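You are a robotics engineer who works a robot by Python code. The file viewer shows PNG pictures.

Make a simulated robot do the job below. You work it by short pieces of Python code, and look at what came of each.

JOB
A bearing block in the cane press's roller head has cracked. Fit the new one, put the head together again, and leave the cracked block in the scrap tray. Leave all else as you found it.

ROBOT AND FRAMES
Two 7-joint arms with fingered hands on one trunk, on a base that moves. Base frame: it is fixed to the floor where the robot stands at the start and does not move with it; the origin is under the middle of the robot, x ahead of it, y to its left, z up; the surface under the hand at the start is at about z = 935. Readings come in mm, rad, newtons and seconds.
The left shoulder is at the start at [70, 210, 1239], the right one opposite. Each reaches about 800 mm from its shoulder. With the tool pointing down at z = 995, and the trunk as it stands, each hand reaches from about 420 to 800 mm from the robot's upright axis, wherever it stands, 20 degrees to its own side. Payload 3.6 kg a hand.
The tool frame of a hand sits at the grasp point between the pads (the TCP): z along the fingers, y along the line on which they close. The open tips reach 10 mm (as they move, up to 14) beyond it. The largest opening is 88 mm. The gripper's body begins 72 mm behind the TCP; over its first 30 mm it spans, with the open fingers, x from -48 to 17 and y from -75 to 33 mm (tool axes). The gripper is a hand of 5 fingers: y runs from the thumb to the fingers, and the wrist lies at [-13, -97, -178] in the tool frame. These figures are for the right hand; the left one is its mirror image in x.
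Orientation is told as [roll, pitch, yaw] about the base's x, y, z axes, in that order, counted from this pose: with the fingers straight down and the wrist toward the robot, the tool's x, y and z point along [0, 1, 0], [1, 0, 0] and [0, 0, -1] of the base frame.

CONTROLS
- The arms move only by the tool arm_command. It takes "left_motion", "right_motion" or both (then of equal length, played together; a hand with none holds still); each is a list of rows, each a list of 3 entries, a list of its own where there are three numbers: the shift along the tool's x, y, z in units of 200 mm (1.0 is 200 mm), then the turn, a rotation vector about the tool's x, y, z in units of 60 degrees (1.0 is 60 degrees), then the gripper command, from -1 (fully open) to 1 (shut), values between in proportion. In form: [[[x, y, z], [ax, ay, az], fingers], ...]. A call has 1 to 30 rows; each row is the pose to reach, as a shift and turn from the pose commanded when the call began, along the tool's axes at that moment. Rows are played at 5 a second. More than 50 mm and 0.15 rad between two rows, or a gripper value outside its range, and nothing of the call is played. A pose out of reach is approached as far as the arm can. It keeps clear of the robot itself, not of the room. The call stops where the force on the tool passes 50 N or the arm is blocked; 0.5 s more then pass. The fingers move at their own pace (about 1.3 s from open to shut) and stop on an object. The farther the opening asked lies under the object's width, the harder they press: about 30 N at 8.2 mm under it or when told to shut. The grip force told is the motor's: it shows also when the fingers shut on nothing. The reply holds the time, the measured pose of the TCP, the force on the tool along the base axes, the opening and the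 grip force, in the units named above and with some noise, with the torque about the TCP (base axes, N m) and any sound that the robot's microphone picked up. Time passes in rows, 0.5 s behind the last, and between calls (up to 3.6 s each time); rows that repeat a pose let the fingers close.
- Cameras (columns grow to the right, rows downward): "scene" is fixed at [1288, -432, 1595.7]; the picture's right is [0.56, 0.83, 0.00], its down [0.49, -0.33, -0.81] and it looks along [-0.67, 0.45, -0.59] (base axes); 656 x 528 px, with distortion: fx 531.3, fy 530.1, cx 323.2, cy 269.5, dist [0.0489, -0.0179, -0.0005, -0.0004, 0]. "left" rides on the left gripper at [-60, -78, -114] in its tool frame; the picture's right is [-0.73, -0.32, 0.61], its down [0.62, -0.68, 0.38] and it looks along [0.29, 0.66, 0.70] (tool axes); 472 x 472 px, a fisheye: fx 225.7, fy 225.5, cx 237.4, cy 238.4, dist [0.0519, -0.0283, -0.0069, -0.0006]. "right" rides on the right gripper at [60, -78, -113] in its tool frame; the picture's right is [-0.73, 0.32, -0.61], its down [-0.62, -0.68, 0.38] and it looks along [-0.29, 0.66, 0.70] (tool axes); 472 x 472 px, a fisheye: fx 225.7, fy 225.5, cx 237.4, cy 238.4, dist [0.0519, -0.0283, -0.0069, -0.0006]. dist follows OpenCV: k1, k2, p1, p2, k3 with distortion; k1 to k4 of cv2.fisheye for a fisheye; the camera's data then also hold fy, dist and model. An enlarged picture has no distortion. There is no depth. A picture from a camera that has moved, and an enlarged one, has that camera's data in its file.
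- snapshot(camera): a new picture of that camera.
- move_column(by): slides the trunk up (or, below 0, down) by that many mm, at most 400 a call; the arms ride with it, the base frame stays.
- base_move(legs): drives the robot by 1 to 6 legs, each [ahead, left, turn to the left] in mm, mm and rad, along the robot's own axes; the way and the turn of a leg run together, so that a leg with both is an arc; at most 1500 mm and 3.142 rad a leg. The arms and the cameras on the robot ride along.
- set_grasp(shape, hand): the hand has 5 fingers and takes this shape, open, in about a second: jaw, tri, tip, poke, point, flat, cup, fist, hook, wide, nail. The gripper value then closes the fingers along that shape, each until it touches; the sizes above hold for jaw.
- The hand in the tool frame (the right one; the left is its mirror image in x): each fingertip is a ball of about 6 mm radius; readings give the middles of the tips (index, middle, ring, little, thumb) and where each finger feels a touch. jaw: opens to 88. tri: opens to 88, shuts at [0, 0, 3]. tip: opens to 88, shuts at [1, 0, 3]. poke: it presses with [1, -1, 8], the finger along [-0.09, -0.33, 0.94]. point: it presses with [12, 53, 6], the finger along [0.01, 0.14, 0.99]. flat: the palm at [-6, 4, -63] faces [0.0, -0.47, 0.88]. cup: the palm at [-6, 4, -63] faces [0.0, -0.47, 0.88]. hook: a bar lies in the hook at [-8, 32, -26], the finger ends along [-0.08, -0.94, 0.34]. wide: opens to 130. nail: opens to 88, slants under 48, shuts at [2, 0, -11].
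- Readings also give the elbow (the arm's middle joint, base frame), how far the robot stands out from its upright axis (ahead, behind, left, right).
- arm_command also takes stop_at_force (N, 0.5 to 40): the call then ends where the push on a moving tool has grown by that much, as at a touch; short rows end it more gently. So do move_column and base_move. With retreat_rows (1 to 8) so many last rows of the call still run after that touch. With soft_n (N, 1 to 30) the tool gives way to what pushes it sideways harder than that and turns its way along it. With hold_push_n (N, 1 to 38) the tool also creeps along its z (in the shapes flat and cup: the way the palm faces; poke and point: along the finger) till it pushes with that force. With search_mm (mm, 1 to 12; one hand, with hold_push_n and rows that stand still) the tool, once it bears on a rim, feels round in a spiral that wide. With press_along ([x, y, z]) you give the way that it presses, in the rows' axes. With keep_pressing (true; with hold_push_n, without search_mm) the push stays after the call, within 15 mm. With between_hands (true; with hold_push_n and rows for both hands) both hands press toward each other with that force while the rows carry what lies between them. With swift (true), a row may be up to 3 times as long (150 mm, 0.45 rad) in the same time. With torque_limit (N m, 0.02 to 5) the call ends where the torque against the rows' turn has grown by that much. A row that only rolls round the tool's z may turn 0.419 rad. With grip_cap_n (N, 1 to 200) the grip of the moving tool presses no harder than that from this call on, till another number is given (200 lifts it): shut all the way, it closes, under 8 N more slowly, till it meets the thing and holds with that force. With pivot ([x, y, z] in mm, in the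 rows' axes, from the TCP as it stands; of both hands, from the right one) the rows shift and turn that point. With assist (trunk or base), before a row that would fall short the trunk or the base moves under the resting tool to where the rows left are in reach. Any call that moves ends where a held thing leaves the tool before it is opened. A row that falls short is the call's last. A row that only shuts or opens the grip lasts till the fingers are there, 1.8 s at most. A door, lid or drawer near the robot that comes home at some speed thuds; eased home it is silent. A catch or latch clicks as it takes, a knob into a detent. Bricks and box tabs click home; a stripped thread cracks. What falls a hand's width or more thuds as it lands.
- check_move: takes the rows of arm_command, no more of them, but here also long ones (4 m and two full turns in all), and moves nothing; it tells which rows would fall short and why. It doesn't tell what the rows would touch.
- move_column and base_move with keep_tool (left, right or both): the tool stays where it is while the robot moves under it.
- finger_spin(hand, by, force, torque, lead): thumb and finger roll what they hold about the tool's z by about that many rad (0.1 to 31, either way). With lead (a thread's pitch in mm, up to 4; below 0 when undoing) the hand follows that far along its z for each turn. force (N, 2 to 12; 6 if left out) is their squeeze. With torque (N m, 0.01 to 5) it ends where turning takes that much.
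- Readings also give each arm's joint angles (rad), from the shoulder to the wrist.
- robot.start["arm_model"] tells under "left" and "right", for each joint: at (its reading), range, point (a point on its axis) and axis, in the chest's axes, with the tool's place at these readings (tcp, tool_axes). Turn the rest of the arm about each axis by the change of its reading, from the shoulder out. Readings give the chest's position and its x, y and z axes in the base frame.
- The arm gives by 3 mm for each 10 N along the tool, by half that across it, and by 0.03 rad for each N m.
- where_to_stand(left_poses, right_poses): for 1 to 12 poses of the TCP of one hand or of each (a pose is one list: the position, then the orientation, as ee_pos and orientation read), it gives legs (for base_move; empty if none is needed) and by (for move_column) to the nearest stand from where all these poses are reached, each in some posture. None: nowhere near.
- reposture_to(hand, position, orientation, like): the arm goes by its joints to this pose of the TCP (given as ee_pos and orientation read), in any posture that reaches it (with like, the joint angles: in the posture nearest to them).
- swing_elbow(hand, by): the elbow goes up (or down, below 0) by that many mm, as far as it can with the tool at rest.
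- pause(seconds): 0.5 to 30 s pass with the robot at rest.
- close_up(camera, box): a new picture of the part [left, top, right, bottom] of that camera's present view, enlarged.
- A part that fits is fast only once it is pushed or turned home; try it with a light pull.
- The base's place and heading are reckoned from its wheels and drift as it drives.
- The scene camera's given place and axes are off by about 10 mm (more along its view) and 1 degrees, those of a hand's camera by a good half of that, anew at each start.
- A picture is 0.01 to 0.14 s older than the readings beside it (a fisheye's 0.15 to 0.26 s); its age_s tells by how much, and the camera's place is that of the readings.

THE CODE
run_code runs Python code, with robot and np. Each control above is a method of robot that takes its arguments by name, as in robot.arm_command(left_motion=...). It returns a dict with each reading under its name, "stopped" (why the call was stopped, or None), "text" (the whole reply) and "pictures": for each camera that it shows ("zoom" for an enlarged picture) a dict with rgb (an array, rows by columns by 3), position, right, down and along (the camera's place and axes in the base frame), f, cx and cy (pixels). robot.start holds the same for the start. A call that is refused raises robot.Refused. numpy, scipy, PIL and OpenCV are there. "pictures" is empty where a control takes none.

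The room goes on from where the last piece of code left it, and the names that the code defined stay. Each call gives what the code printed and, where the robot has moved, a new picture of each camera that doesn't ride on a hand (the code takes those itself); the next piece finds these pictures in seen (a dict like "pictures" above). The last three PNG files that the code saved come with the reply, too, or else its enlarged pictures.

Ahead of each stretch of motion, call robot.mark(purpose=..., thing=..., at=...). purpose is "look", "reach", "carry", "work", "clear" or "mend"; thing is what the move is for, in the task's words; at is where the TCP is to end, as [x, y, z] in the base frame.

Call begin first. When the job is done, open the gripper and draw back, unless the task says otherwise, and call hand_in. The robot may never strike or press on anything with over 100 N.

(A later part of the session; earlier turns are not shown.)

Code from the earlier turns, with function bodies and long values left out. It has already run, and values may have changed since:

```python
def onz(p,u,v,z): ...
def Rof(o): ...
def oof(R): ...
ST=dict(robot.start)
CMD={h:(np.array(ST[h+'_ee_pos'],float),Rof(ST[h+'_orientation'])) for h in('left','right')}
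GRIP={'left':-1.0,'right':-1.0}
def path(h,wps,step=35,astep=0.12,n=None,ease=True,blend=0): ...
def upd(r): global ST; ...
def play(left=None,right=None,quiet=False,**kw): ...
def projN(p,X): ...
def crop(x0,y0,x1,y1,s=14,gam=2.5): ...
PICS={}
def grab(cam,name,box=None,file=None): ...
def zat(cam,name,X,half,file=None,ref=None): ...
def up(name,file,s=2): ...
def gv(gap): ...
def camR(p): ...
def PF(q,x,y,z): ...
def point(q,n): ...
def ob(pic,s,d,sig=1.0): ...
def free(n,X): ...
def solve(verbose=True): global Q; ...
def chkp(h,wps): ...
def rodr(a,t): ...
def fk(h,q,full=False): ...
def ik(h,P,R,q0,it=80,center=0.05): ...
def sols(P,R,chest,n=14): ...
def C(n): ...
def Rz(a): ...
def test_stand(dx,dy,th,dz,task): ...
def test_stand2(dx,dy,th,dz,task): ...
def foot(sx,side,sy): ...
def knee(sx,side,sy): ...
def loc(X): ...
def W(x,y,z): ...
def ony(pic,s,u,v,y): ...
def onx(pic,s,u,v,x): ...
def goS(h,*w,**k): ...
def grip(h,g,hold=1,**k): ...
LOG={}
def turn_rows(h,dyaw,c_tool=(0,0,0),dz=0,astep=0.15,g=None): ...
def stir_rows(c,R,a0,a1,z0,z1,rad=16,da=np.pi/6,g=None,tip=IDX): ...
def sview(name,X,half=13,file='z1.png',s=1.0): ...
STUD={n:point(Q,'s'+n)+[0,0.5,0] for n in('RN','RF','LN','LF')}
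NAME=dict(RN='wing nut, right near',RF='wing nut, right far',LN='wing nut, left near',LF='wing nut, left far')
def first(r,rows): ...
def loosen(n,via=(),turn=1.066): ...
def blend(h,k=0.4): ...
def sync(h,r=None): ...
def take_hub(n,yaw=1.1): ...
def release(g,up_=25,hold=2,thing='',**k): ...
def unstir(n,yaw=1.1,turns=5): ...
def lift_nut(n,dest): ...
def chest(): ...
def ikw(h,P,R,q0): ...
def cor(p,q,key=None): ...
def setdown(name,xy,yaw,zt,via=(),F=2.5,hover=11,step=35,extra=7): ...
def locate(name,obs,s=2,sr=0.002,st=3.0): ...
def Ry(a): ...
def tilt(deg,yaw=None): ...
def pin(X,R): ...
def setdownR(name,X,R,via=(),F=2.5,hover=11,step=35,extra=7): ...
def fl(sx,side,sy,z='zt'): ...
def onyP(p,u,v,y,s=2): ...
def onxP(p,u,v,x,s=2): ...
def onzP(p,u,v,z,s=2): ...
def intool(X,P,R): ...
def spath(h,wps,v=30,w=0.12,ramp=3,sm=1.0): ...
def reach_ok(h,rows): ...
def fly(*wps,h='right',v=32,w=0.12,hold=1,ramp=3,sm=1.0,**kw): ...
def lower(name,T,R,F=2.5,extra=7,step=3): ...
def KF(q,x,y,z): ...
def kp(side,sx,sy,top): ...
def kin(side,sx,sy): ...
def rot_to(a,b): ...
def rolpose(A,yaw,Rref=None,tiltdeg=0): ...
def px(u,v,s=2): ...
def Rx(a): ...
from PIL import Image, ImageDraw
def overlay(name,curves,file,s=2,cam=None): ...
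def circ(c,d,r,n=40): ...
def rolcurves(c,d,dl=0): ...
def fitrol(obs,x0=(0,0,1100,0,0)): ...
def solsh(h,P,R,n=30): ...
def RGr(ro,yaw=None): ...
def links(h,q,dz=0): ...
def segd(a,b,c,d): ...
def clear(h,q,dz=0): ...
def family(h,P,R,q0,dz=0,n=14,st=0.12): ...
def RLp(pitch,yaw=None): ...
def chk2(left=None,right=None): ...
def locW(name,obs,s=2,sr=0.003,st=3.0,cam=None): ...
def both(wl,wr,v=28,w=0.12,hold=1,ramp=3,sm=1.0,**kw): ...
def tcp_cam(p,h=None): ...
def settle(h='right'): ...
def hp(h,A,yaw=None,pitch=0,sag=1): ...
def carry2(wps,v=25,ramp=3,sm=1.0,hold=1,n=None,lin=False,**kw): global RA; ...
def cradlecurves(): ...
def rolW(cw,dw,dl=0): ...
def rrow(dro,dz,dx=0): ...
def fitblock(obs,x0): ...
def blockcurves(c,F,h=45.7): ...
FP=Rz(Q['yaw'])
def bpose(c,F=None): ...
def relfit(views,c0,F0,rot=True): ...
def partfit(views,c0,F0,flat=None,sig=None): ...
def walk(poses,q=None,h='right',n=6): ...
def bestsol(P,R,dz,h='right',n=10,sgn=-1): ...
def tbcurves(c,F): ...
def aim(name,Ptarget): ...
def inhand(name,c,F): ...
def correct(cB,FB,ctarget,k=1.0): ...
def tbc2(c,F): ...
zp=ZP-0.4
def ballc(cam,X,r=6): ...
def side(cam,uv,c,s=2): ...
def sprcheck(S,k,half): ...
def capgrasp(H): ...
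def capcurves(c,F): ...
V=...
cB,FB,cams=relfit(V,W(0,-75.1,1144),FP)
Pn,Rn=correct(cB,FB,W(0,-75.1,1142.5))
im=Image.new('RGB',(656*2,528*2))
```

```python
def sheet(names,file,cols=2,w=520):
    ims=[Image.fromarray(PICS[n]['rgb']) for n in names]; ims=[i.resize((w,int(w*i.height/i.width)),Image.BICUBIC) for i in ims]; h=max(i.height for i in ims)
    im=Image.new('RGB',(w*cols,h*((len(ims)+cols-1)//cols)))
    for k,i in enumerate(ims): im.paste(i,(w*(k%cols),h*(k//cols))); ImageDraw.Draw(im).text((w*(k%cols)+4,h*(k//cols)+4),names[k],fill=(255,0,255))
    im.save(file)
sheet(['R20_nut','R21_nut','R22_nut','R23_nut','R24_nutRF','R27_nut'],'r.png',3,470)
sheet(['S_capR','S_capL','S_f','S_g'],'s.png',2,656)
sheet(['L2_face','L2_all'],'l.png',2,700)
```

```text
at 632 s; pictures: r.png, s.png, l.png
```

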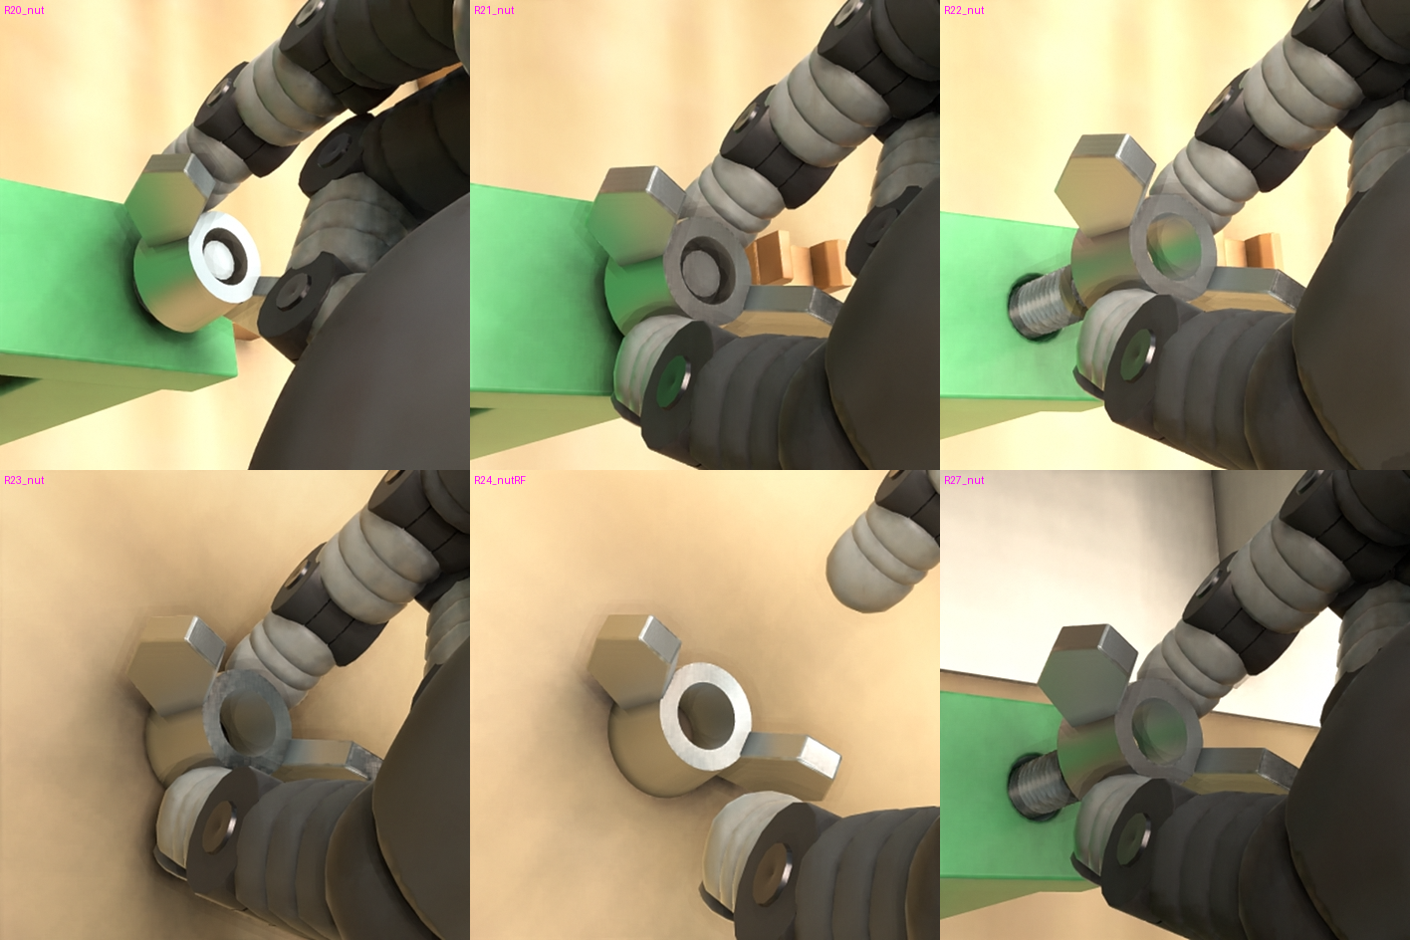

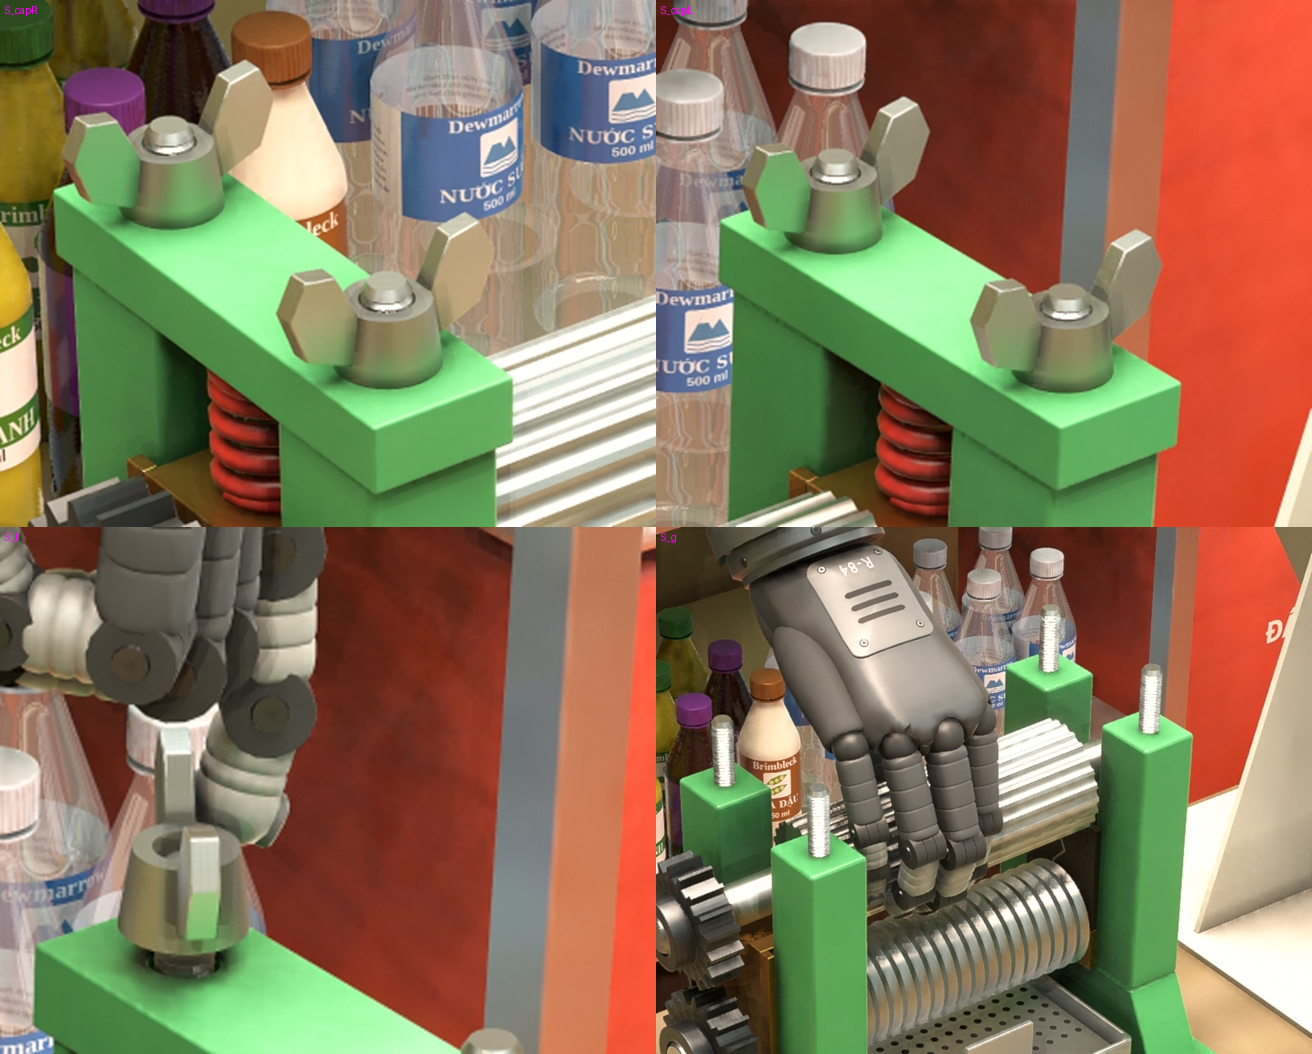

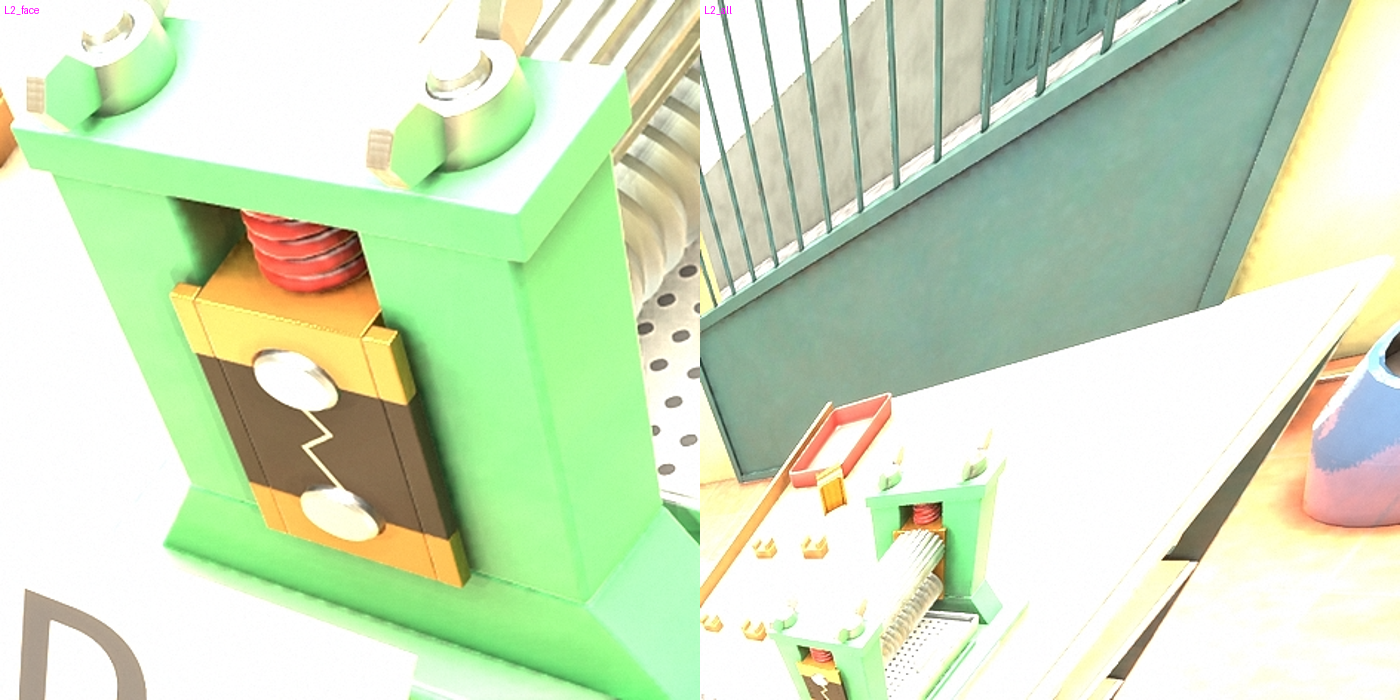

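```python
grab('left','L28'); up('L28','l.png',2)
print([k for k in PICS if k.startswith('L')])
sheet(['L1_top','L2','L3'],'s.png',3,470)
```

```text
['L1_top', 'L1_new', 'L2', 'L2_face', 'L2_all', 'L2_base', 'L3_floor', 'L3', 'L4_j', 'L5_f', 'L5_j', 'L6_f', 'L6_j', 'L7_f', 'L7_j', 'L8_f', 'L8_j', 'L9_f', 'L9_p', 'L10_g', 'L11_f', 'L11_j', 'L12_j', 'L13_j', 'L14_f', 'L14_j', 'L14_b', 'L14_n', 'L14_p', 'L15_p', 'L16_p', 'L17_f', 'L18_g', 'L19_g', 'L20_f', 'L20_p', 'L21_t', 'L22_t', 'L23_t', 'L24_t', 'L25_t', 'L26_t', 'L27_t', 'L28']
at 632 s; pictures: l.png, s.png
```

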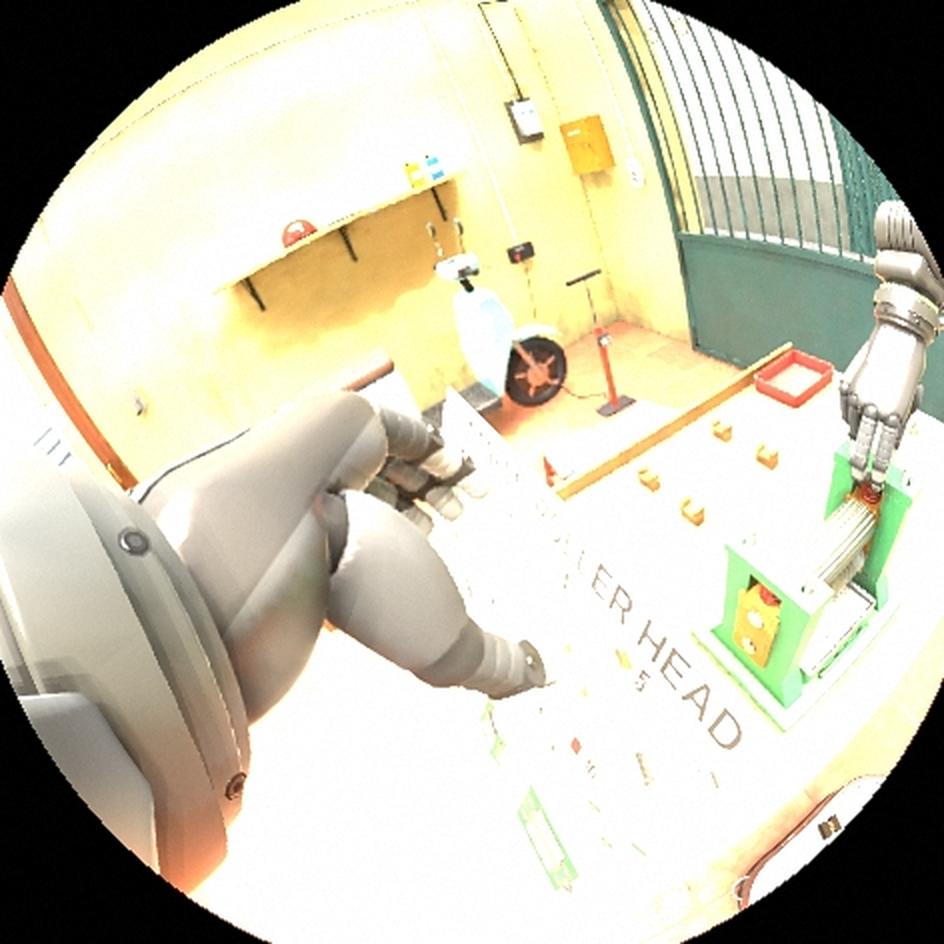

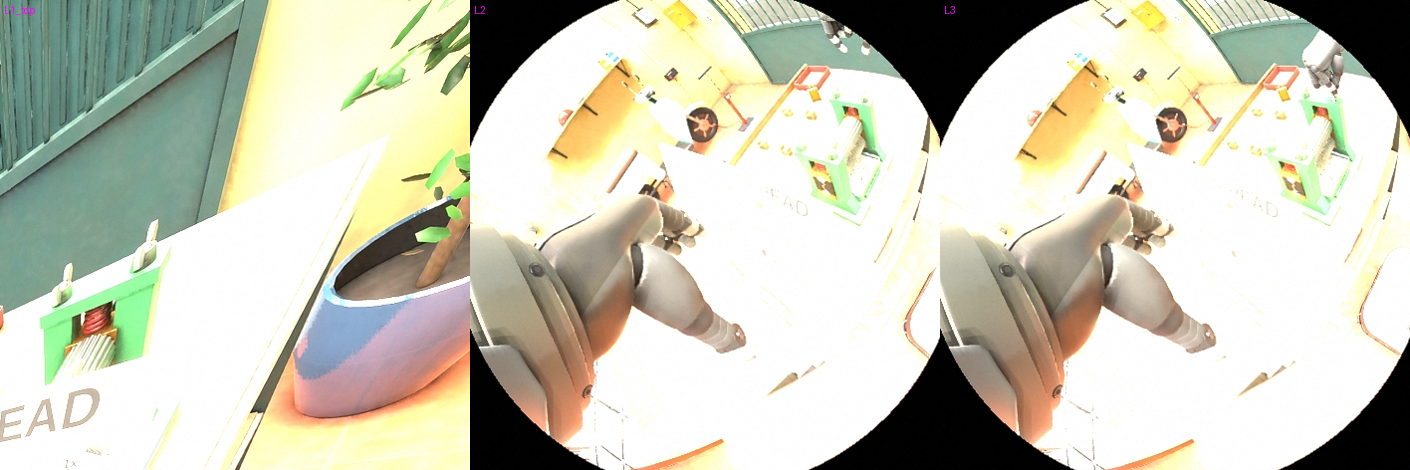

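```python
grab('left','L28_a',[230,290,390,450]); grab('left','L28_b',[180,350,300,470]); grab('left','L28_c',[200,180,330,310]); grab('left','L28_d',[270,360,350,440])
for n in 'abcd':
    a=PICS['L28_'+n]['rgb'].astype(float)/255; PICS['tmp'+n]=dict(rgb=(255*a**4).astype(np.uint8))
sheet(['tmpa','tmpb','tmpc','tmpd'],'l.png',2,700)
```

```text
at 632 s; pictures: l.png
```

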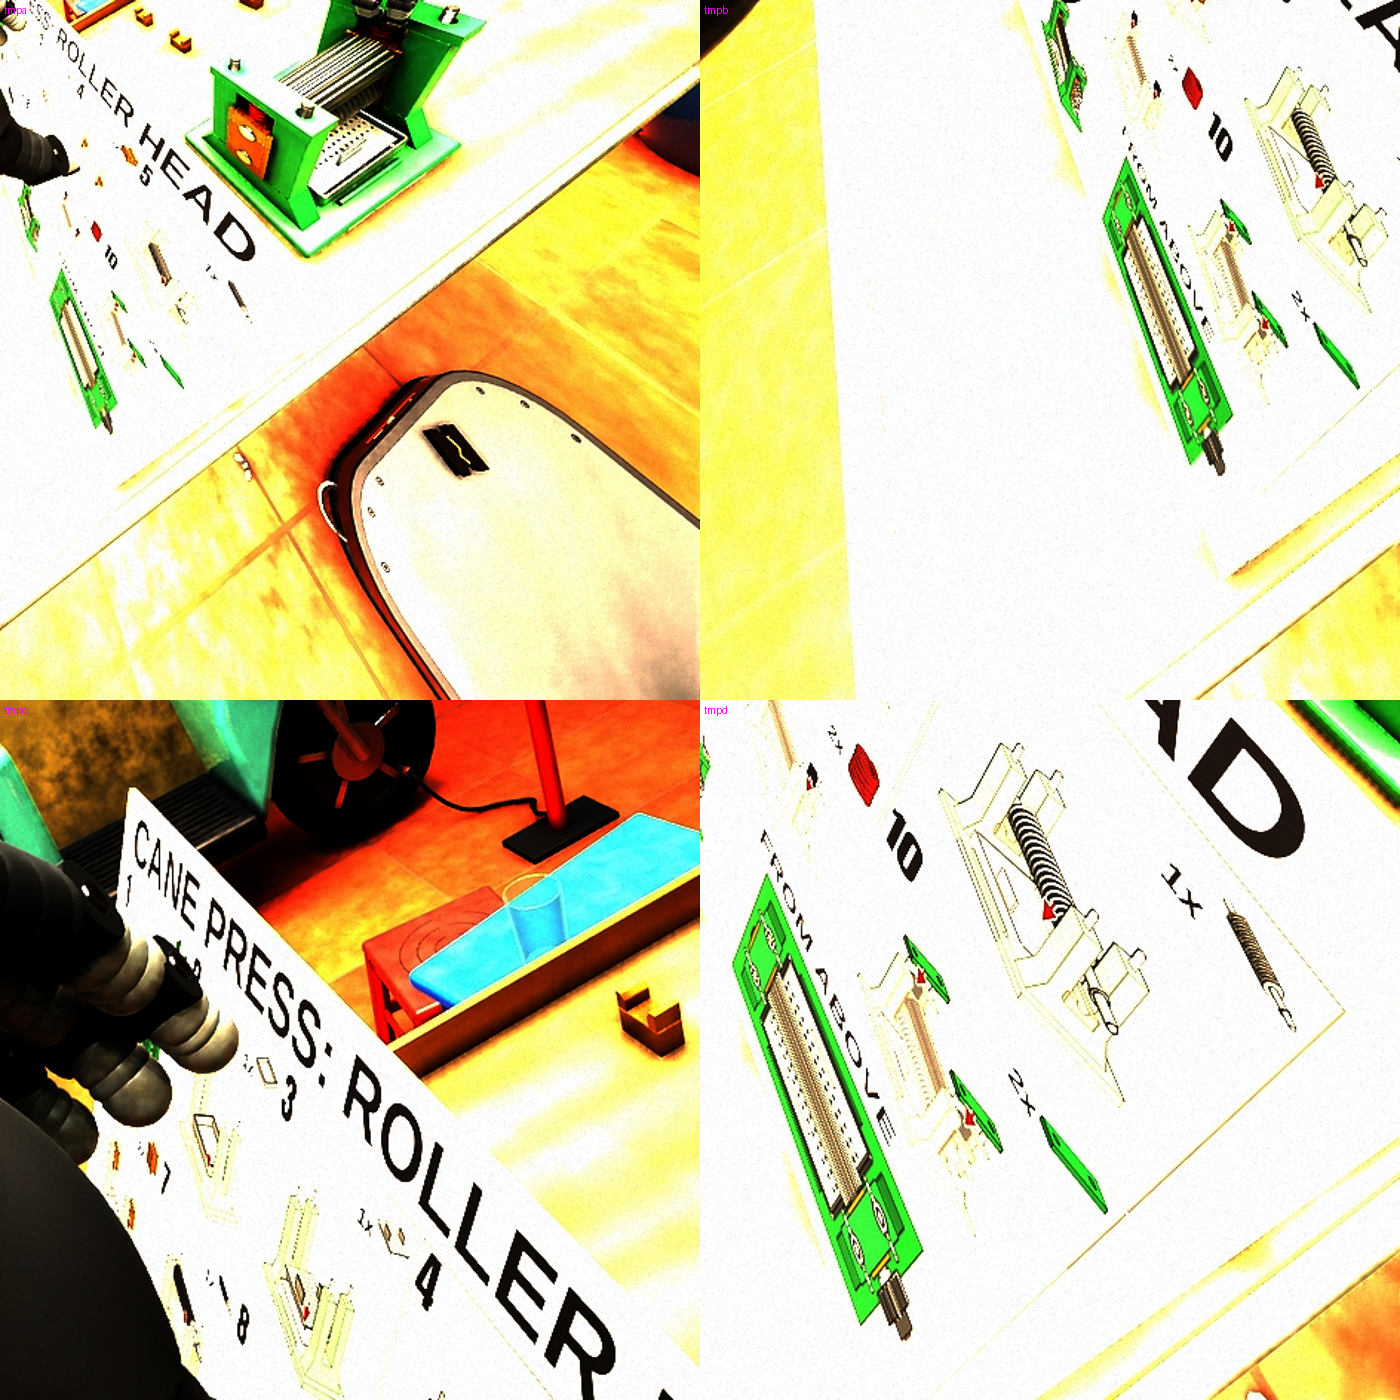

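```python
def nutcurves(c,F):
    P=lambda x,y,z: c+F@[x,y,z]
    w=[(7,2.5),(13.5,4),(19.5,13.5),(17.5,20),(11.5,20),(6.8,12)]
    o=[circ(P(0,0,0),F[:,2],8.6),circ(P(0,0,12),F[:,2],6.9),circ(P(0,0,12),F[:,2],4.2)]
    for sgn in(1,-1):
        for y in(-1.6,1.6): o.append([P(sgn*x,y,z) for x,z in w])
    return o
NUT={}
for nm,uc,w1,w2 in(('A',(211,273),(277,153),(133,286)),('B',(215,268),(284,143),(131,286)),('C',(238,267),(315,133),(128,291))):
    cm=C('S_n'+nm); c=onz(cm,*uc,955); a_=onz(cm,*w1,963); b_=onz(cm,*w2,963); d=a_-b_
    NUT[nm]=(np.r_[c[:2],943],np.arctan2(d[1],d[0])); print(nm,c,(a_+b_)/2,np.linalg.norm(d)/2,NUT[nm][1])
    overlay('S_n'+nm,nutcurves(NUT[nm][0],Rz(NUT[nm][1])),'n%s.png'%nm,1)
im=Image.new('RGB',(656*2,528*2))
for i,nm in enumerate('ABC'): im.paste(Image.open('n%s.png'%nm),(656*(i%2),528*(i//2)))
im.save('s.png')
```

```text
A [ 660.96 -119.23  955.  ] [ 660.58 -119.14  963.  ] 13.248299444107387 1.9714127232327487
B [ 660.4 -178.4  955. ] [ 660.15 -178.25  963.  ] 13.264935350278023 1.9951376163458252
C [ 639.25 -304.05  955.  ] [ 638.74 -304.09  963.  ] 13.382161937870706 1.990225117324613
at 632 s; pictures: nB.png, nC.png, s.png
```

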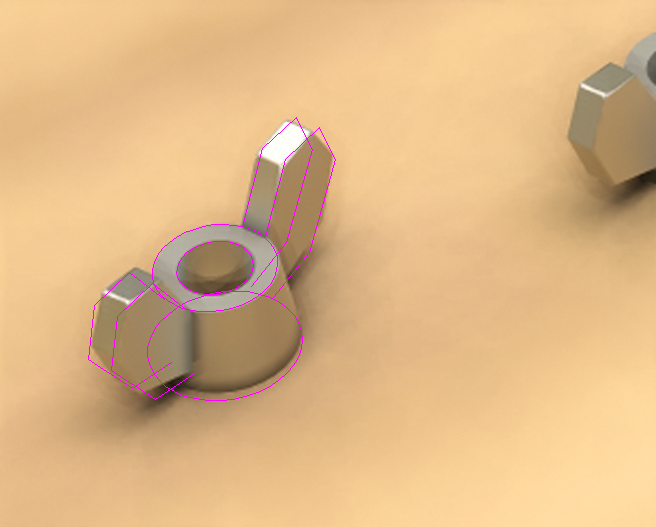

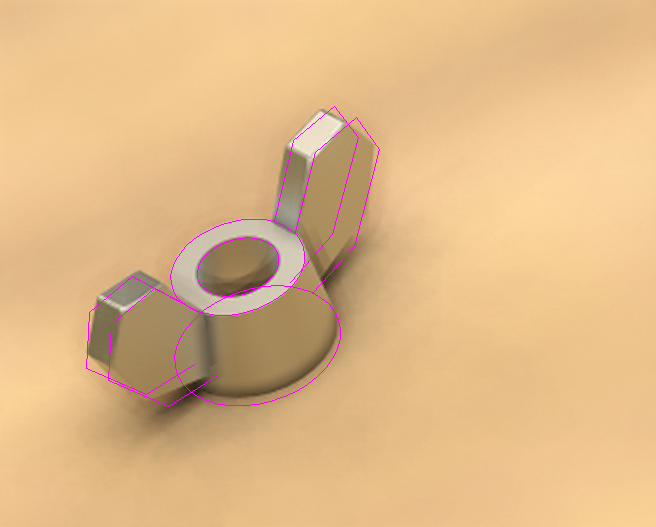

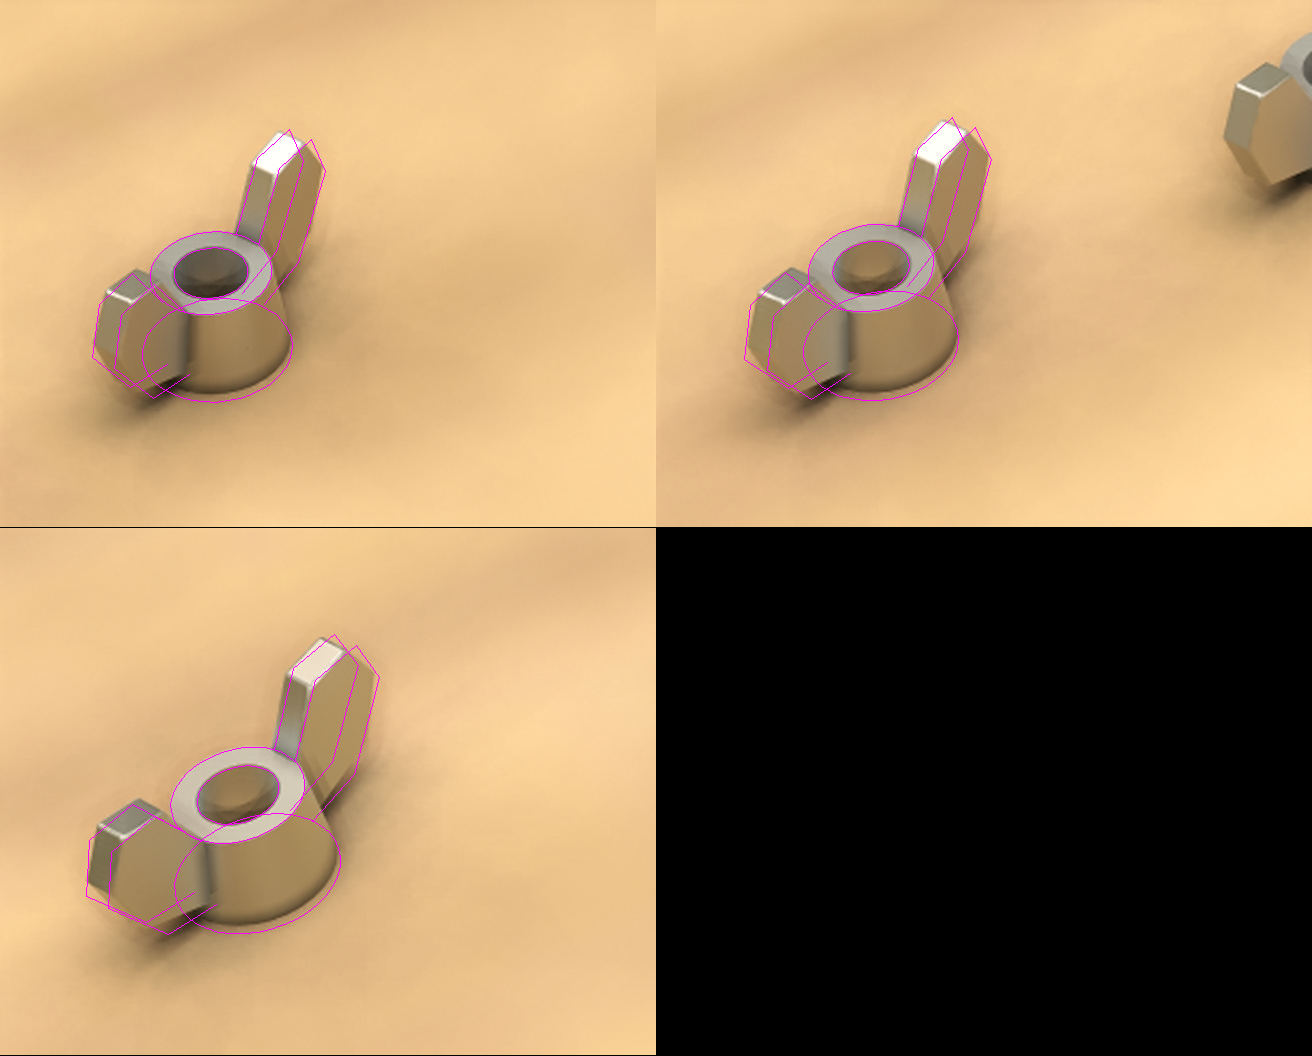

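```python
def nutcurves(c,F):
    P=lambda x,y,z: c+F@[x,y,z]
    w=[(7.5,2.5),(13.2,4),(18.6,13),(16,19.3),(11,19.3),(6.8,11.1)]
    o=[circ(P(0,0,0),F[:,2],8.4),circ(P(0,0,11.1),F[:,2],6.9),circ(P(0,0,11.1),F[:,2],4.2)]
    for sgn in(1,-1):
        for y in(-1.6,1.6): o.append([P(sgn*x,y,z) for x,z in w])
    return o
for nm,uc in(('A',(211,273)),('B',(215,268)),('C',(238,267))):
    NUT[nm]=(np.r_[onz(C('S_n'+nm),*uc,954.1)[:2],943],NUT[nm][1])
print(NUT)
def nutpose(nm):
    c,yw=NUT[nm]; R=Rof([0,0,yw-np.pi/2]); return c+[0,0,11.4]-R@np.array([0.5,0,0]),R
def nutcheck(nm,k,half):
    c,yw=NUT[nm]; T,R=nutpose(nm)
    zat('scene','S_n%d'%k,c+[0,0,12],14); zat('right','R%d_t'%k,c+[0,0,8],42)
    Pc,Rc=tcp_cam(PICS['R%d_t'%k]); print('cam',Pc,'want',T,ST['right_fingertips'])
    overlay('S_n%d'%k,nutcurves(c,Rz(yw))+[ballc(C('S_n%d'%k),T+R@np.array(t)) for t in ([0.3,half,2.9],[0,-half,2.2])],'s.png',1.5)
    overlay('R%d_t'%k,nutcurves(Pc+Rc@np.array([0.5,0,11.4]),Rz(yw)),'r.png',2)
TN,RN_=nutpose('A')
settle('right'); P0,R0c=CMD['right']
robot.mark(purpose='clear',thing='right cap',at=(P0+[0,0,40]).tolist())
play(right=[(P0,R0c,gv(24)),(P0,R0c,gv(31)),(P0+[0,0,1],R0c,gv(36))],grip_cap_n=13,quiet=True)
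robot.mark(purpose='reach',thing='wing nut',at=TN.tolist())
r=fly((P0+[0,0,45],R0c,gv(38)),(np.array([615,-75,1135.]),Rof([0,0,1.1])),(TN+[0,0,105],Rof([0,0,0.6])),(TN+[0,0,48],RN_),v=32,w=0.14,hold=0)
r=upd(robot.set_grasp(shape='tip',hand='right')); GRIP['right']=-1.0
settle('right')
r=play(right=path('right',[(TN+[0,0,40],RN_,gv(55)),(TN+[0,0,22],RN_,gv(36)),(TN+[0,0,1],RN_,gv(28))],step=7)+[(TN+[0,0,1],RN_,gv(28))]*2,grip_cap_n=5)
nutcheck('A',140,20.2)
```

```text
{'A': (array([ 660.08, -118.8 ,  943.  ]), np.float64(1.9714127232327487)), 'B': (array([ 659.52, -178.05,  943.  ]), np.float64(1.9951376163458252)), 'C': (array([ 638.34, -303.88,  943.  ]), np.float64(1.990225117324613))}
t=637.0 stopped=None
 right pos [658.9, -119.8, 1000.4] ori [0.002, -0.004, 0.4] F [-0.2, 0.9, 0.0] T [-0.02, 0.01, -0.01] gap 37.3 gf 0.1
 right joints allow a turn about the tool's z of: [1.92, -1.92]
 stops so far: 1, the hardest at 58 N
t=640.2 stopped=None
 right pos [661.2, -117.3, 955.0] ori [-0.001, -0.006, 0.401] F [0.0, -0.1, 1.1] T [-0.01, 0.02, 0.0] gap 28.8 gf 0.1
 left_mean force: [-0.13, 0.1, 0.37]
 right_mean force: [-0.01, -0.08, 0.0]
 right joints allow a turn about the tool's z of: [2.094, -1.92]
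 stops so far: 1, the hardest at 58 N
cam [ 660.48 -117.29  954.25] want [ 660.28 -119.26  954.4 ] [[0.1, 20.0, 3.1], [-7.2, -1.7, -39.5], [-20.5, -5.1, -47.0], [-31.0, -7.0, -52.0], [0.2, -19.9, 1.2]]
at 640 s; pictures: scene, s.png, r.png
```

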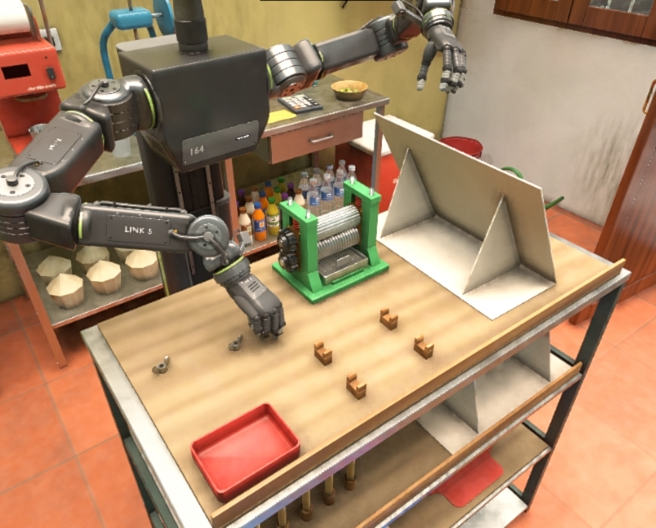

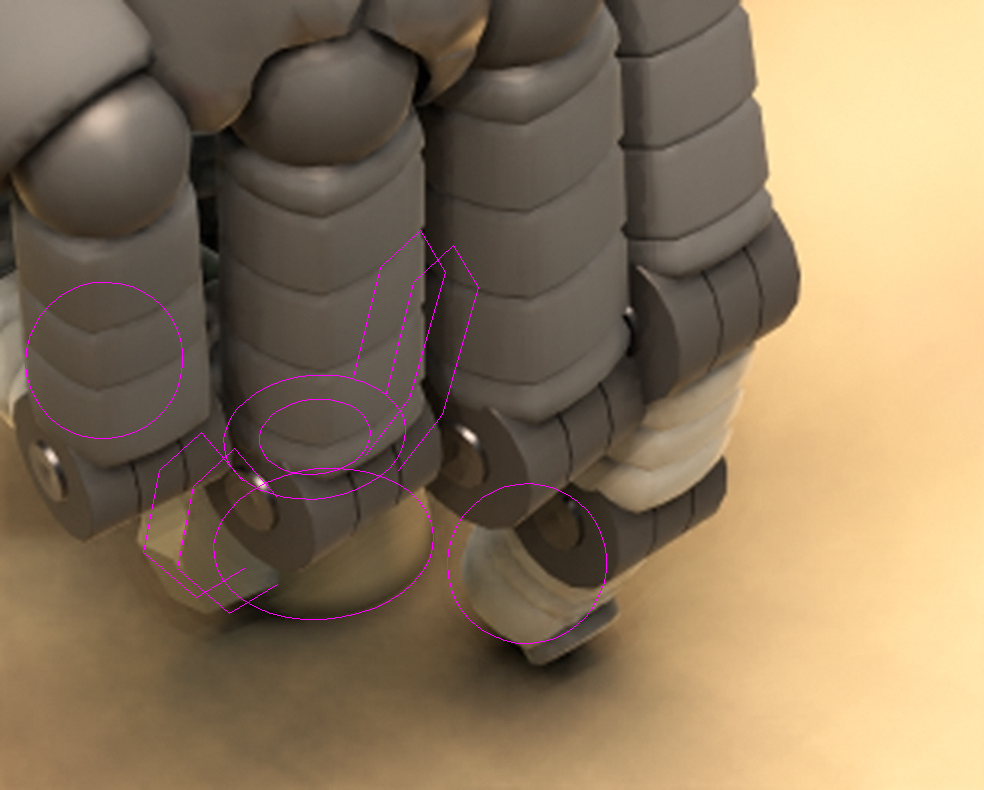

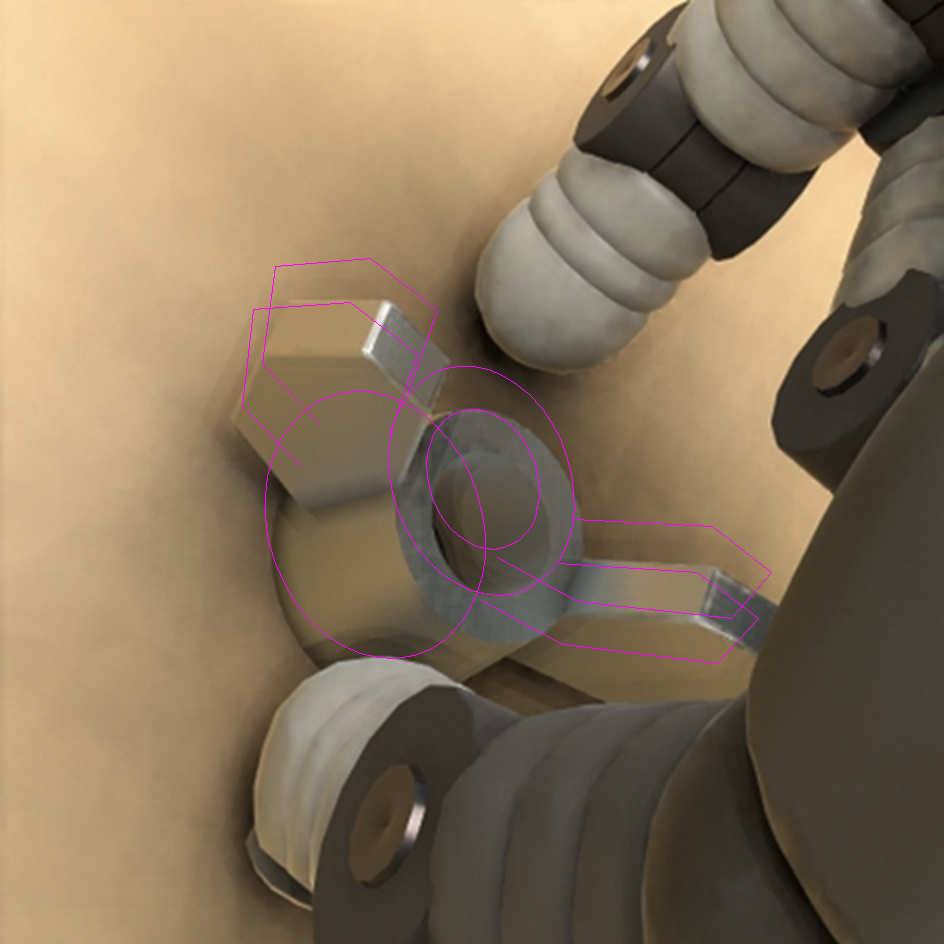

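```python
def nutoff(name,uv,z=954.1):
    Pc,Rc=tcp_cam(PICS[name]); X=onz(C(name),*px(*uv),z); return Rc.T@(X-Pc)-[0.5,0,0],X,Rc
o,X,Rc=nutoff('R140_t',(489,526)); print(o,X, nutoff('R140_t',(489,526),953.4)[0])
P0,_=CMD['right']; Pn=P0+Rc@np.r_[o[:2],0]*0.9+[0,0,-0.3]
r=play(right=[(Pn,RN_,gv(26)),(Pn,RN_,gv(23)),(Pn,RN_,gv(22))],grip_cap_n=5,quiet=True)
nutcheck('A',141,17.2)
```

```text
[-1.39 -2.46  0.14] [ 658.56 -119.07  954.1 ] [-1.77 -2.02  0.84]
cam [ 659.63 -119.96  955.42] want [ 660.28 -119.26  954.4 ] [[0.3, 16.9, 2.8], [-7.2, -1.7, -39.5], [-20.7, -5.9, -45.2], [-31.0, -7.0, -52.0], [0.7, -17.6, 2.1]]
at 642 s; pictures: scene, s.png, r.png
```

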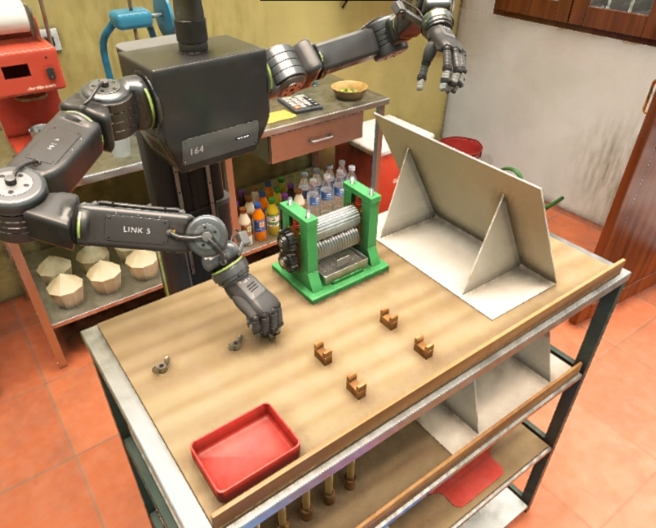

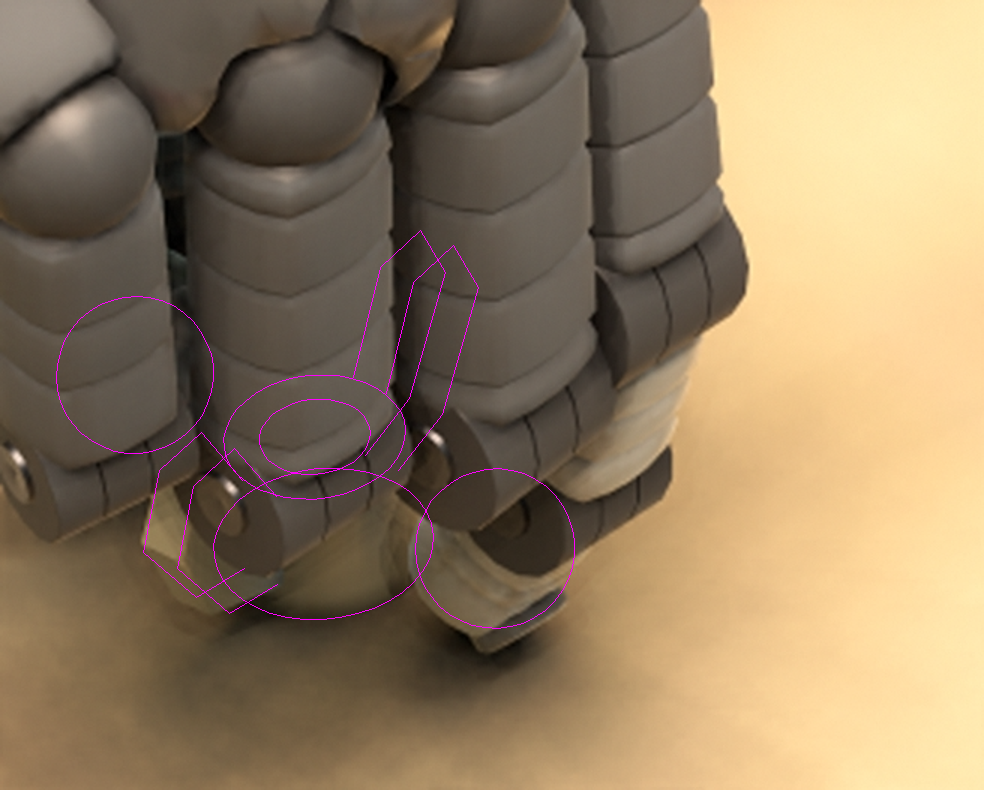

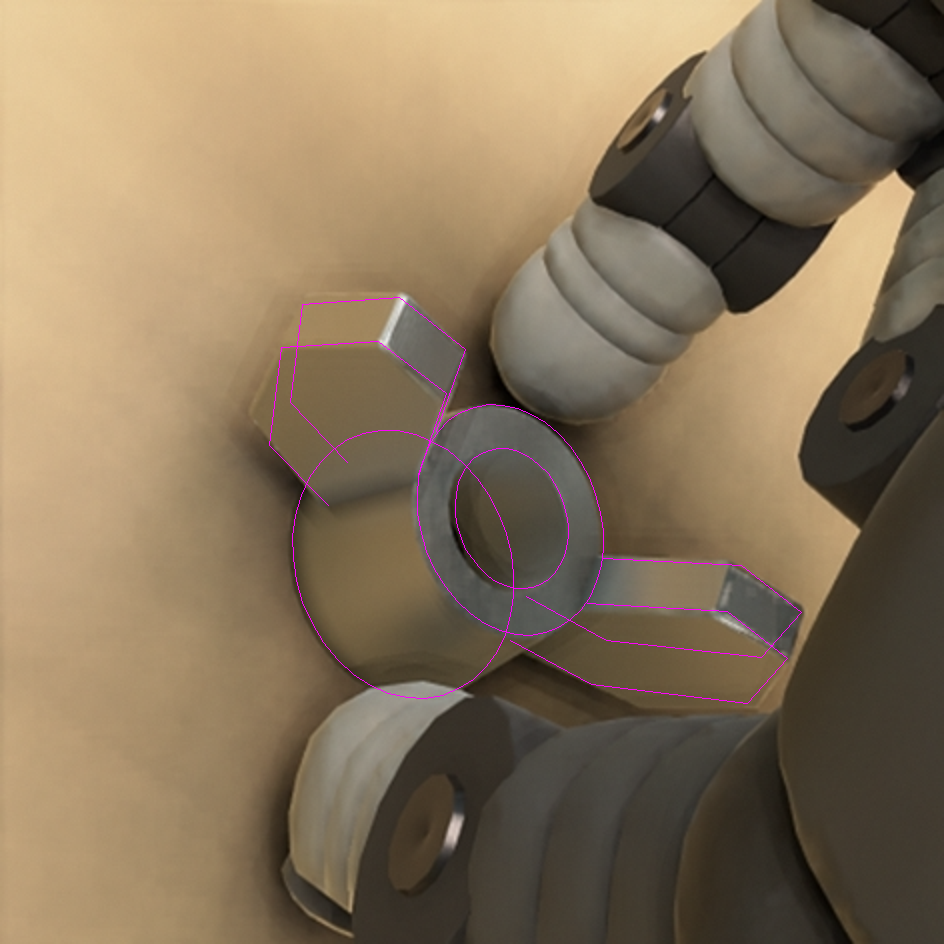

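```python
def shut_nut():
    P0,R0c=CMD['right']
    r=play(right=[(P0,R0c,gv(18)),(P0,R0c,1),(P0,R0c,1),(P0,R0c,1),(P0,R0c,1)],grip_cap_n=5); print(r['right_fingertips'])
    assert 9<r['right_finger_gap']<16; return P0,R0c
SX={'RN':(-30,-75.1),'RF':(30,-75.1),'LN':(-30,75.1),'LF':(30,75.1)}
RS=Rof([0,0,2.0])
def hover(n): return W(*SX[n],1128.6+3.5+11.4)-RS@np.array([0.5,0,0])
def nutpics(n,k,z=1132):
    X=W(*SX[n],z)
    zat('right','R%d_t'%k,X,45); up('R%d_t'%k,'r.png',2)
    zat('scene','S_n%d'%k,X,14); up('S_n%d'%k,'s.png',1.5)
    zat('left','L%d_t'%k,X,15); up('L%d_t'%k,'l.png',1.5)
P0,R0c=shut_nut(); TH=hover('LF')
robot.mark(purpose='carry',thing='wing nut',at=(TH-[0,0,12]).tolist())
r=fly((P0+[0,0,45],R0c),(np.array([650,-50,1110.]),Rof([0,0,1.0])),(np.array([615,60,1172.]),Rof([0,0,1.6])),(TH+[3,-14,24],RS),(TH,RS),v=30,w=0.13,hold=2,grip_cap_n=5)
nutpics('LF',142)
```

```text
t=643.4 stopped=None
 right pos [660.7, -119.7, 956.0] ori [-0.001, -0.004, 0.401] F [0.3, -0.7, 0.3] T [-0.01, 0.01, -0.03] gap 6.6 gf 4.9
 left_mean force: [0.14, 0.02, 0.04]
 right_mean force: [-0.08, 0.05, 0.32]
 right_touch: [[2.1, 7.2, 3.8], None, None, None, [0.9, -6.4, 3.4]]
 right joints allow a turn about the tool's z of: [2.094, -1.92]
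 stops so far: 1, the hardest at 58 N
[[0.9, 10.5, 4.0], [-6.6, -2.9, -44.8], [-21.0, -6.4, -50.5], [-29.8, -7.0, -55.9], [0.5, -11.7, 3.2]]
Traceback (most recent call last):
  File "code235", line 14, in <module>
    P0,R0c=shut_nut(); TH=hover('LF')
           ~~~~~~~~^^
  File "code235", line 5, in shut_nut
    assert 9<r['right_finger_gap']<16; return P0,R0c
           ^^^^^^^^^^^^^^^^^^^^^^^^^^
AssertionError
at 643 s; pictures: scene
```

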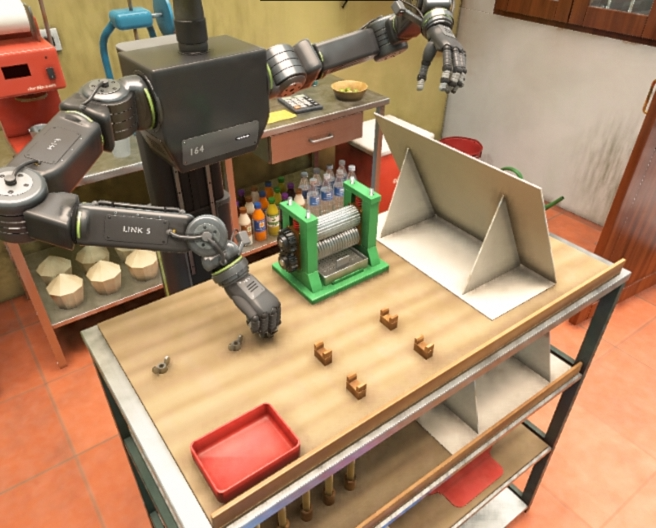

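```python
nutcheck('A',142,11)
```

```text
cam [ 659.54 -119.96  955.73] want [ 660.28 -119.26  954.4 ] [[0.9, 10.5, 4.0], [-6.6, -2.9, -44.8], [-21.0, -6.4, -50.5], [-29.8, -7.0, -55.9], [0.5, -11.7, 3.2]]
at 643 s; pictures: s.png, r.png
```

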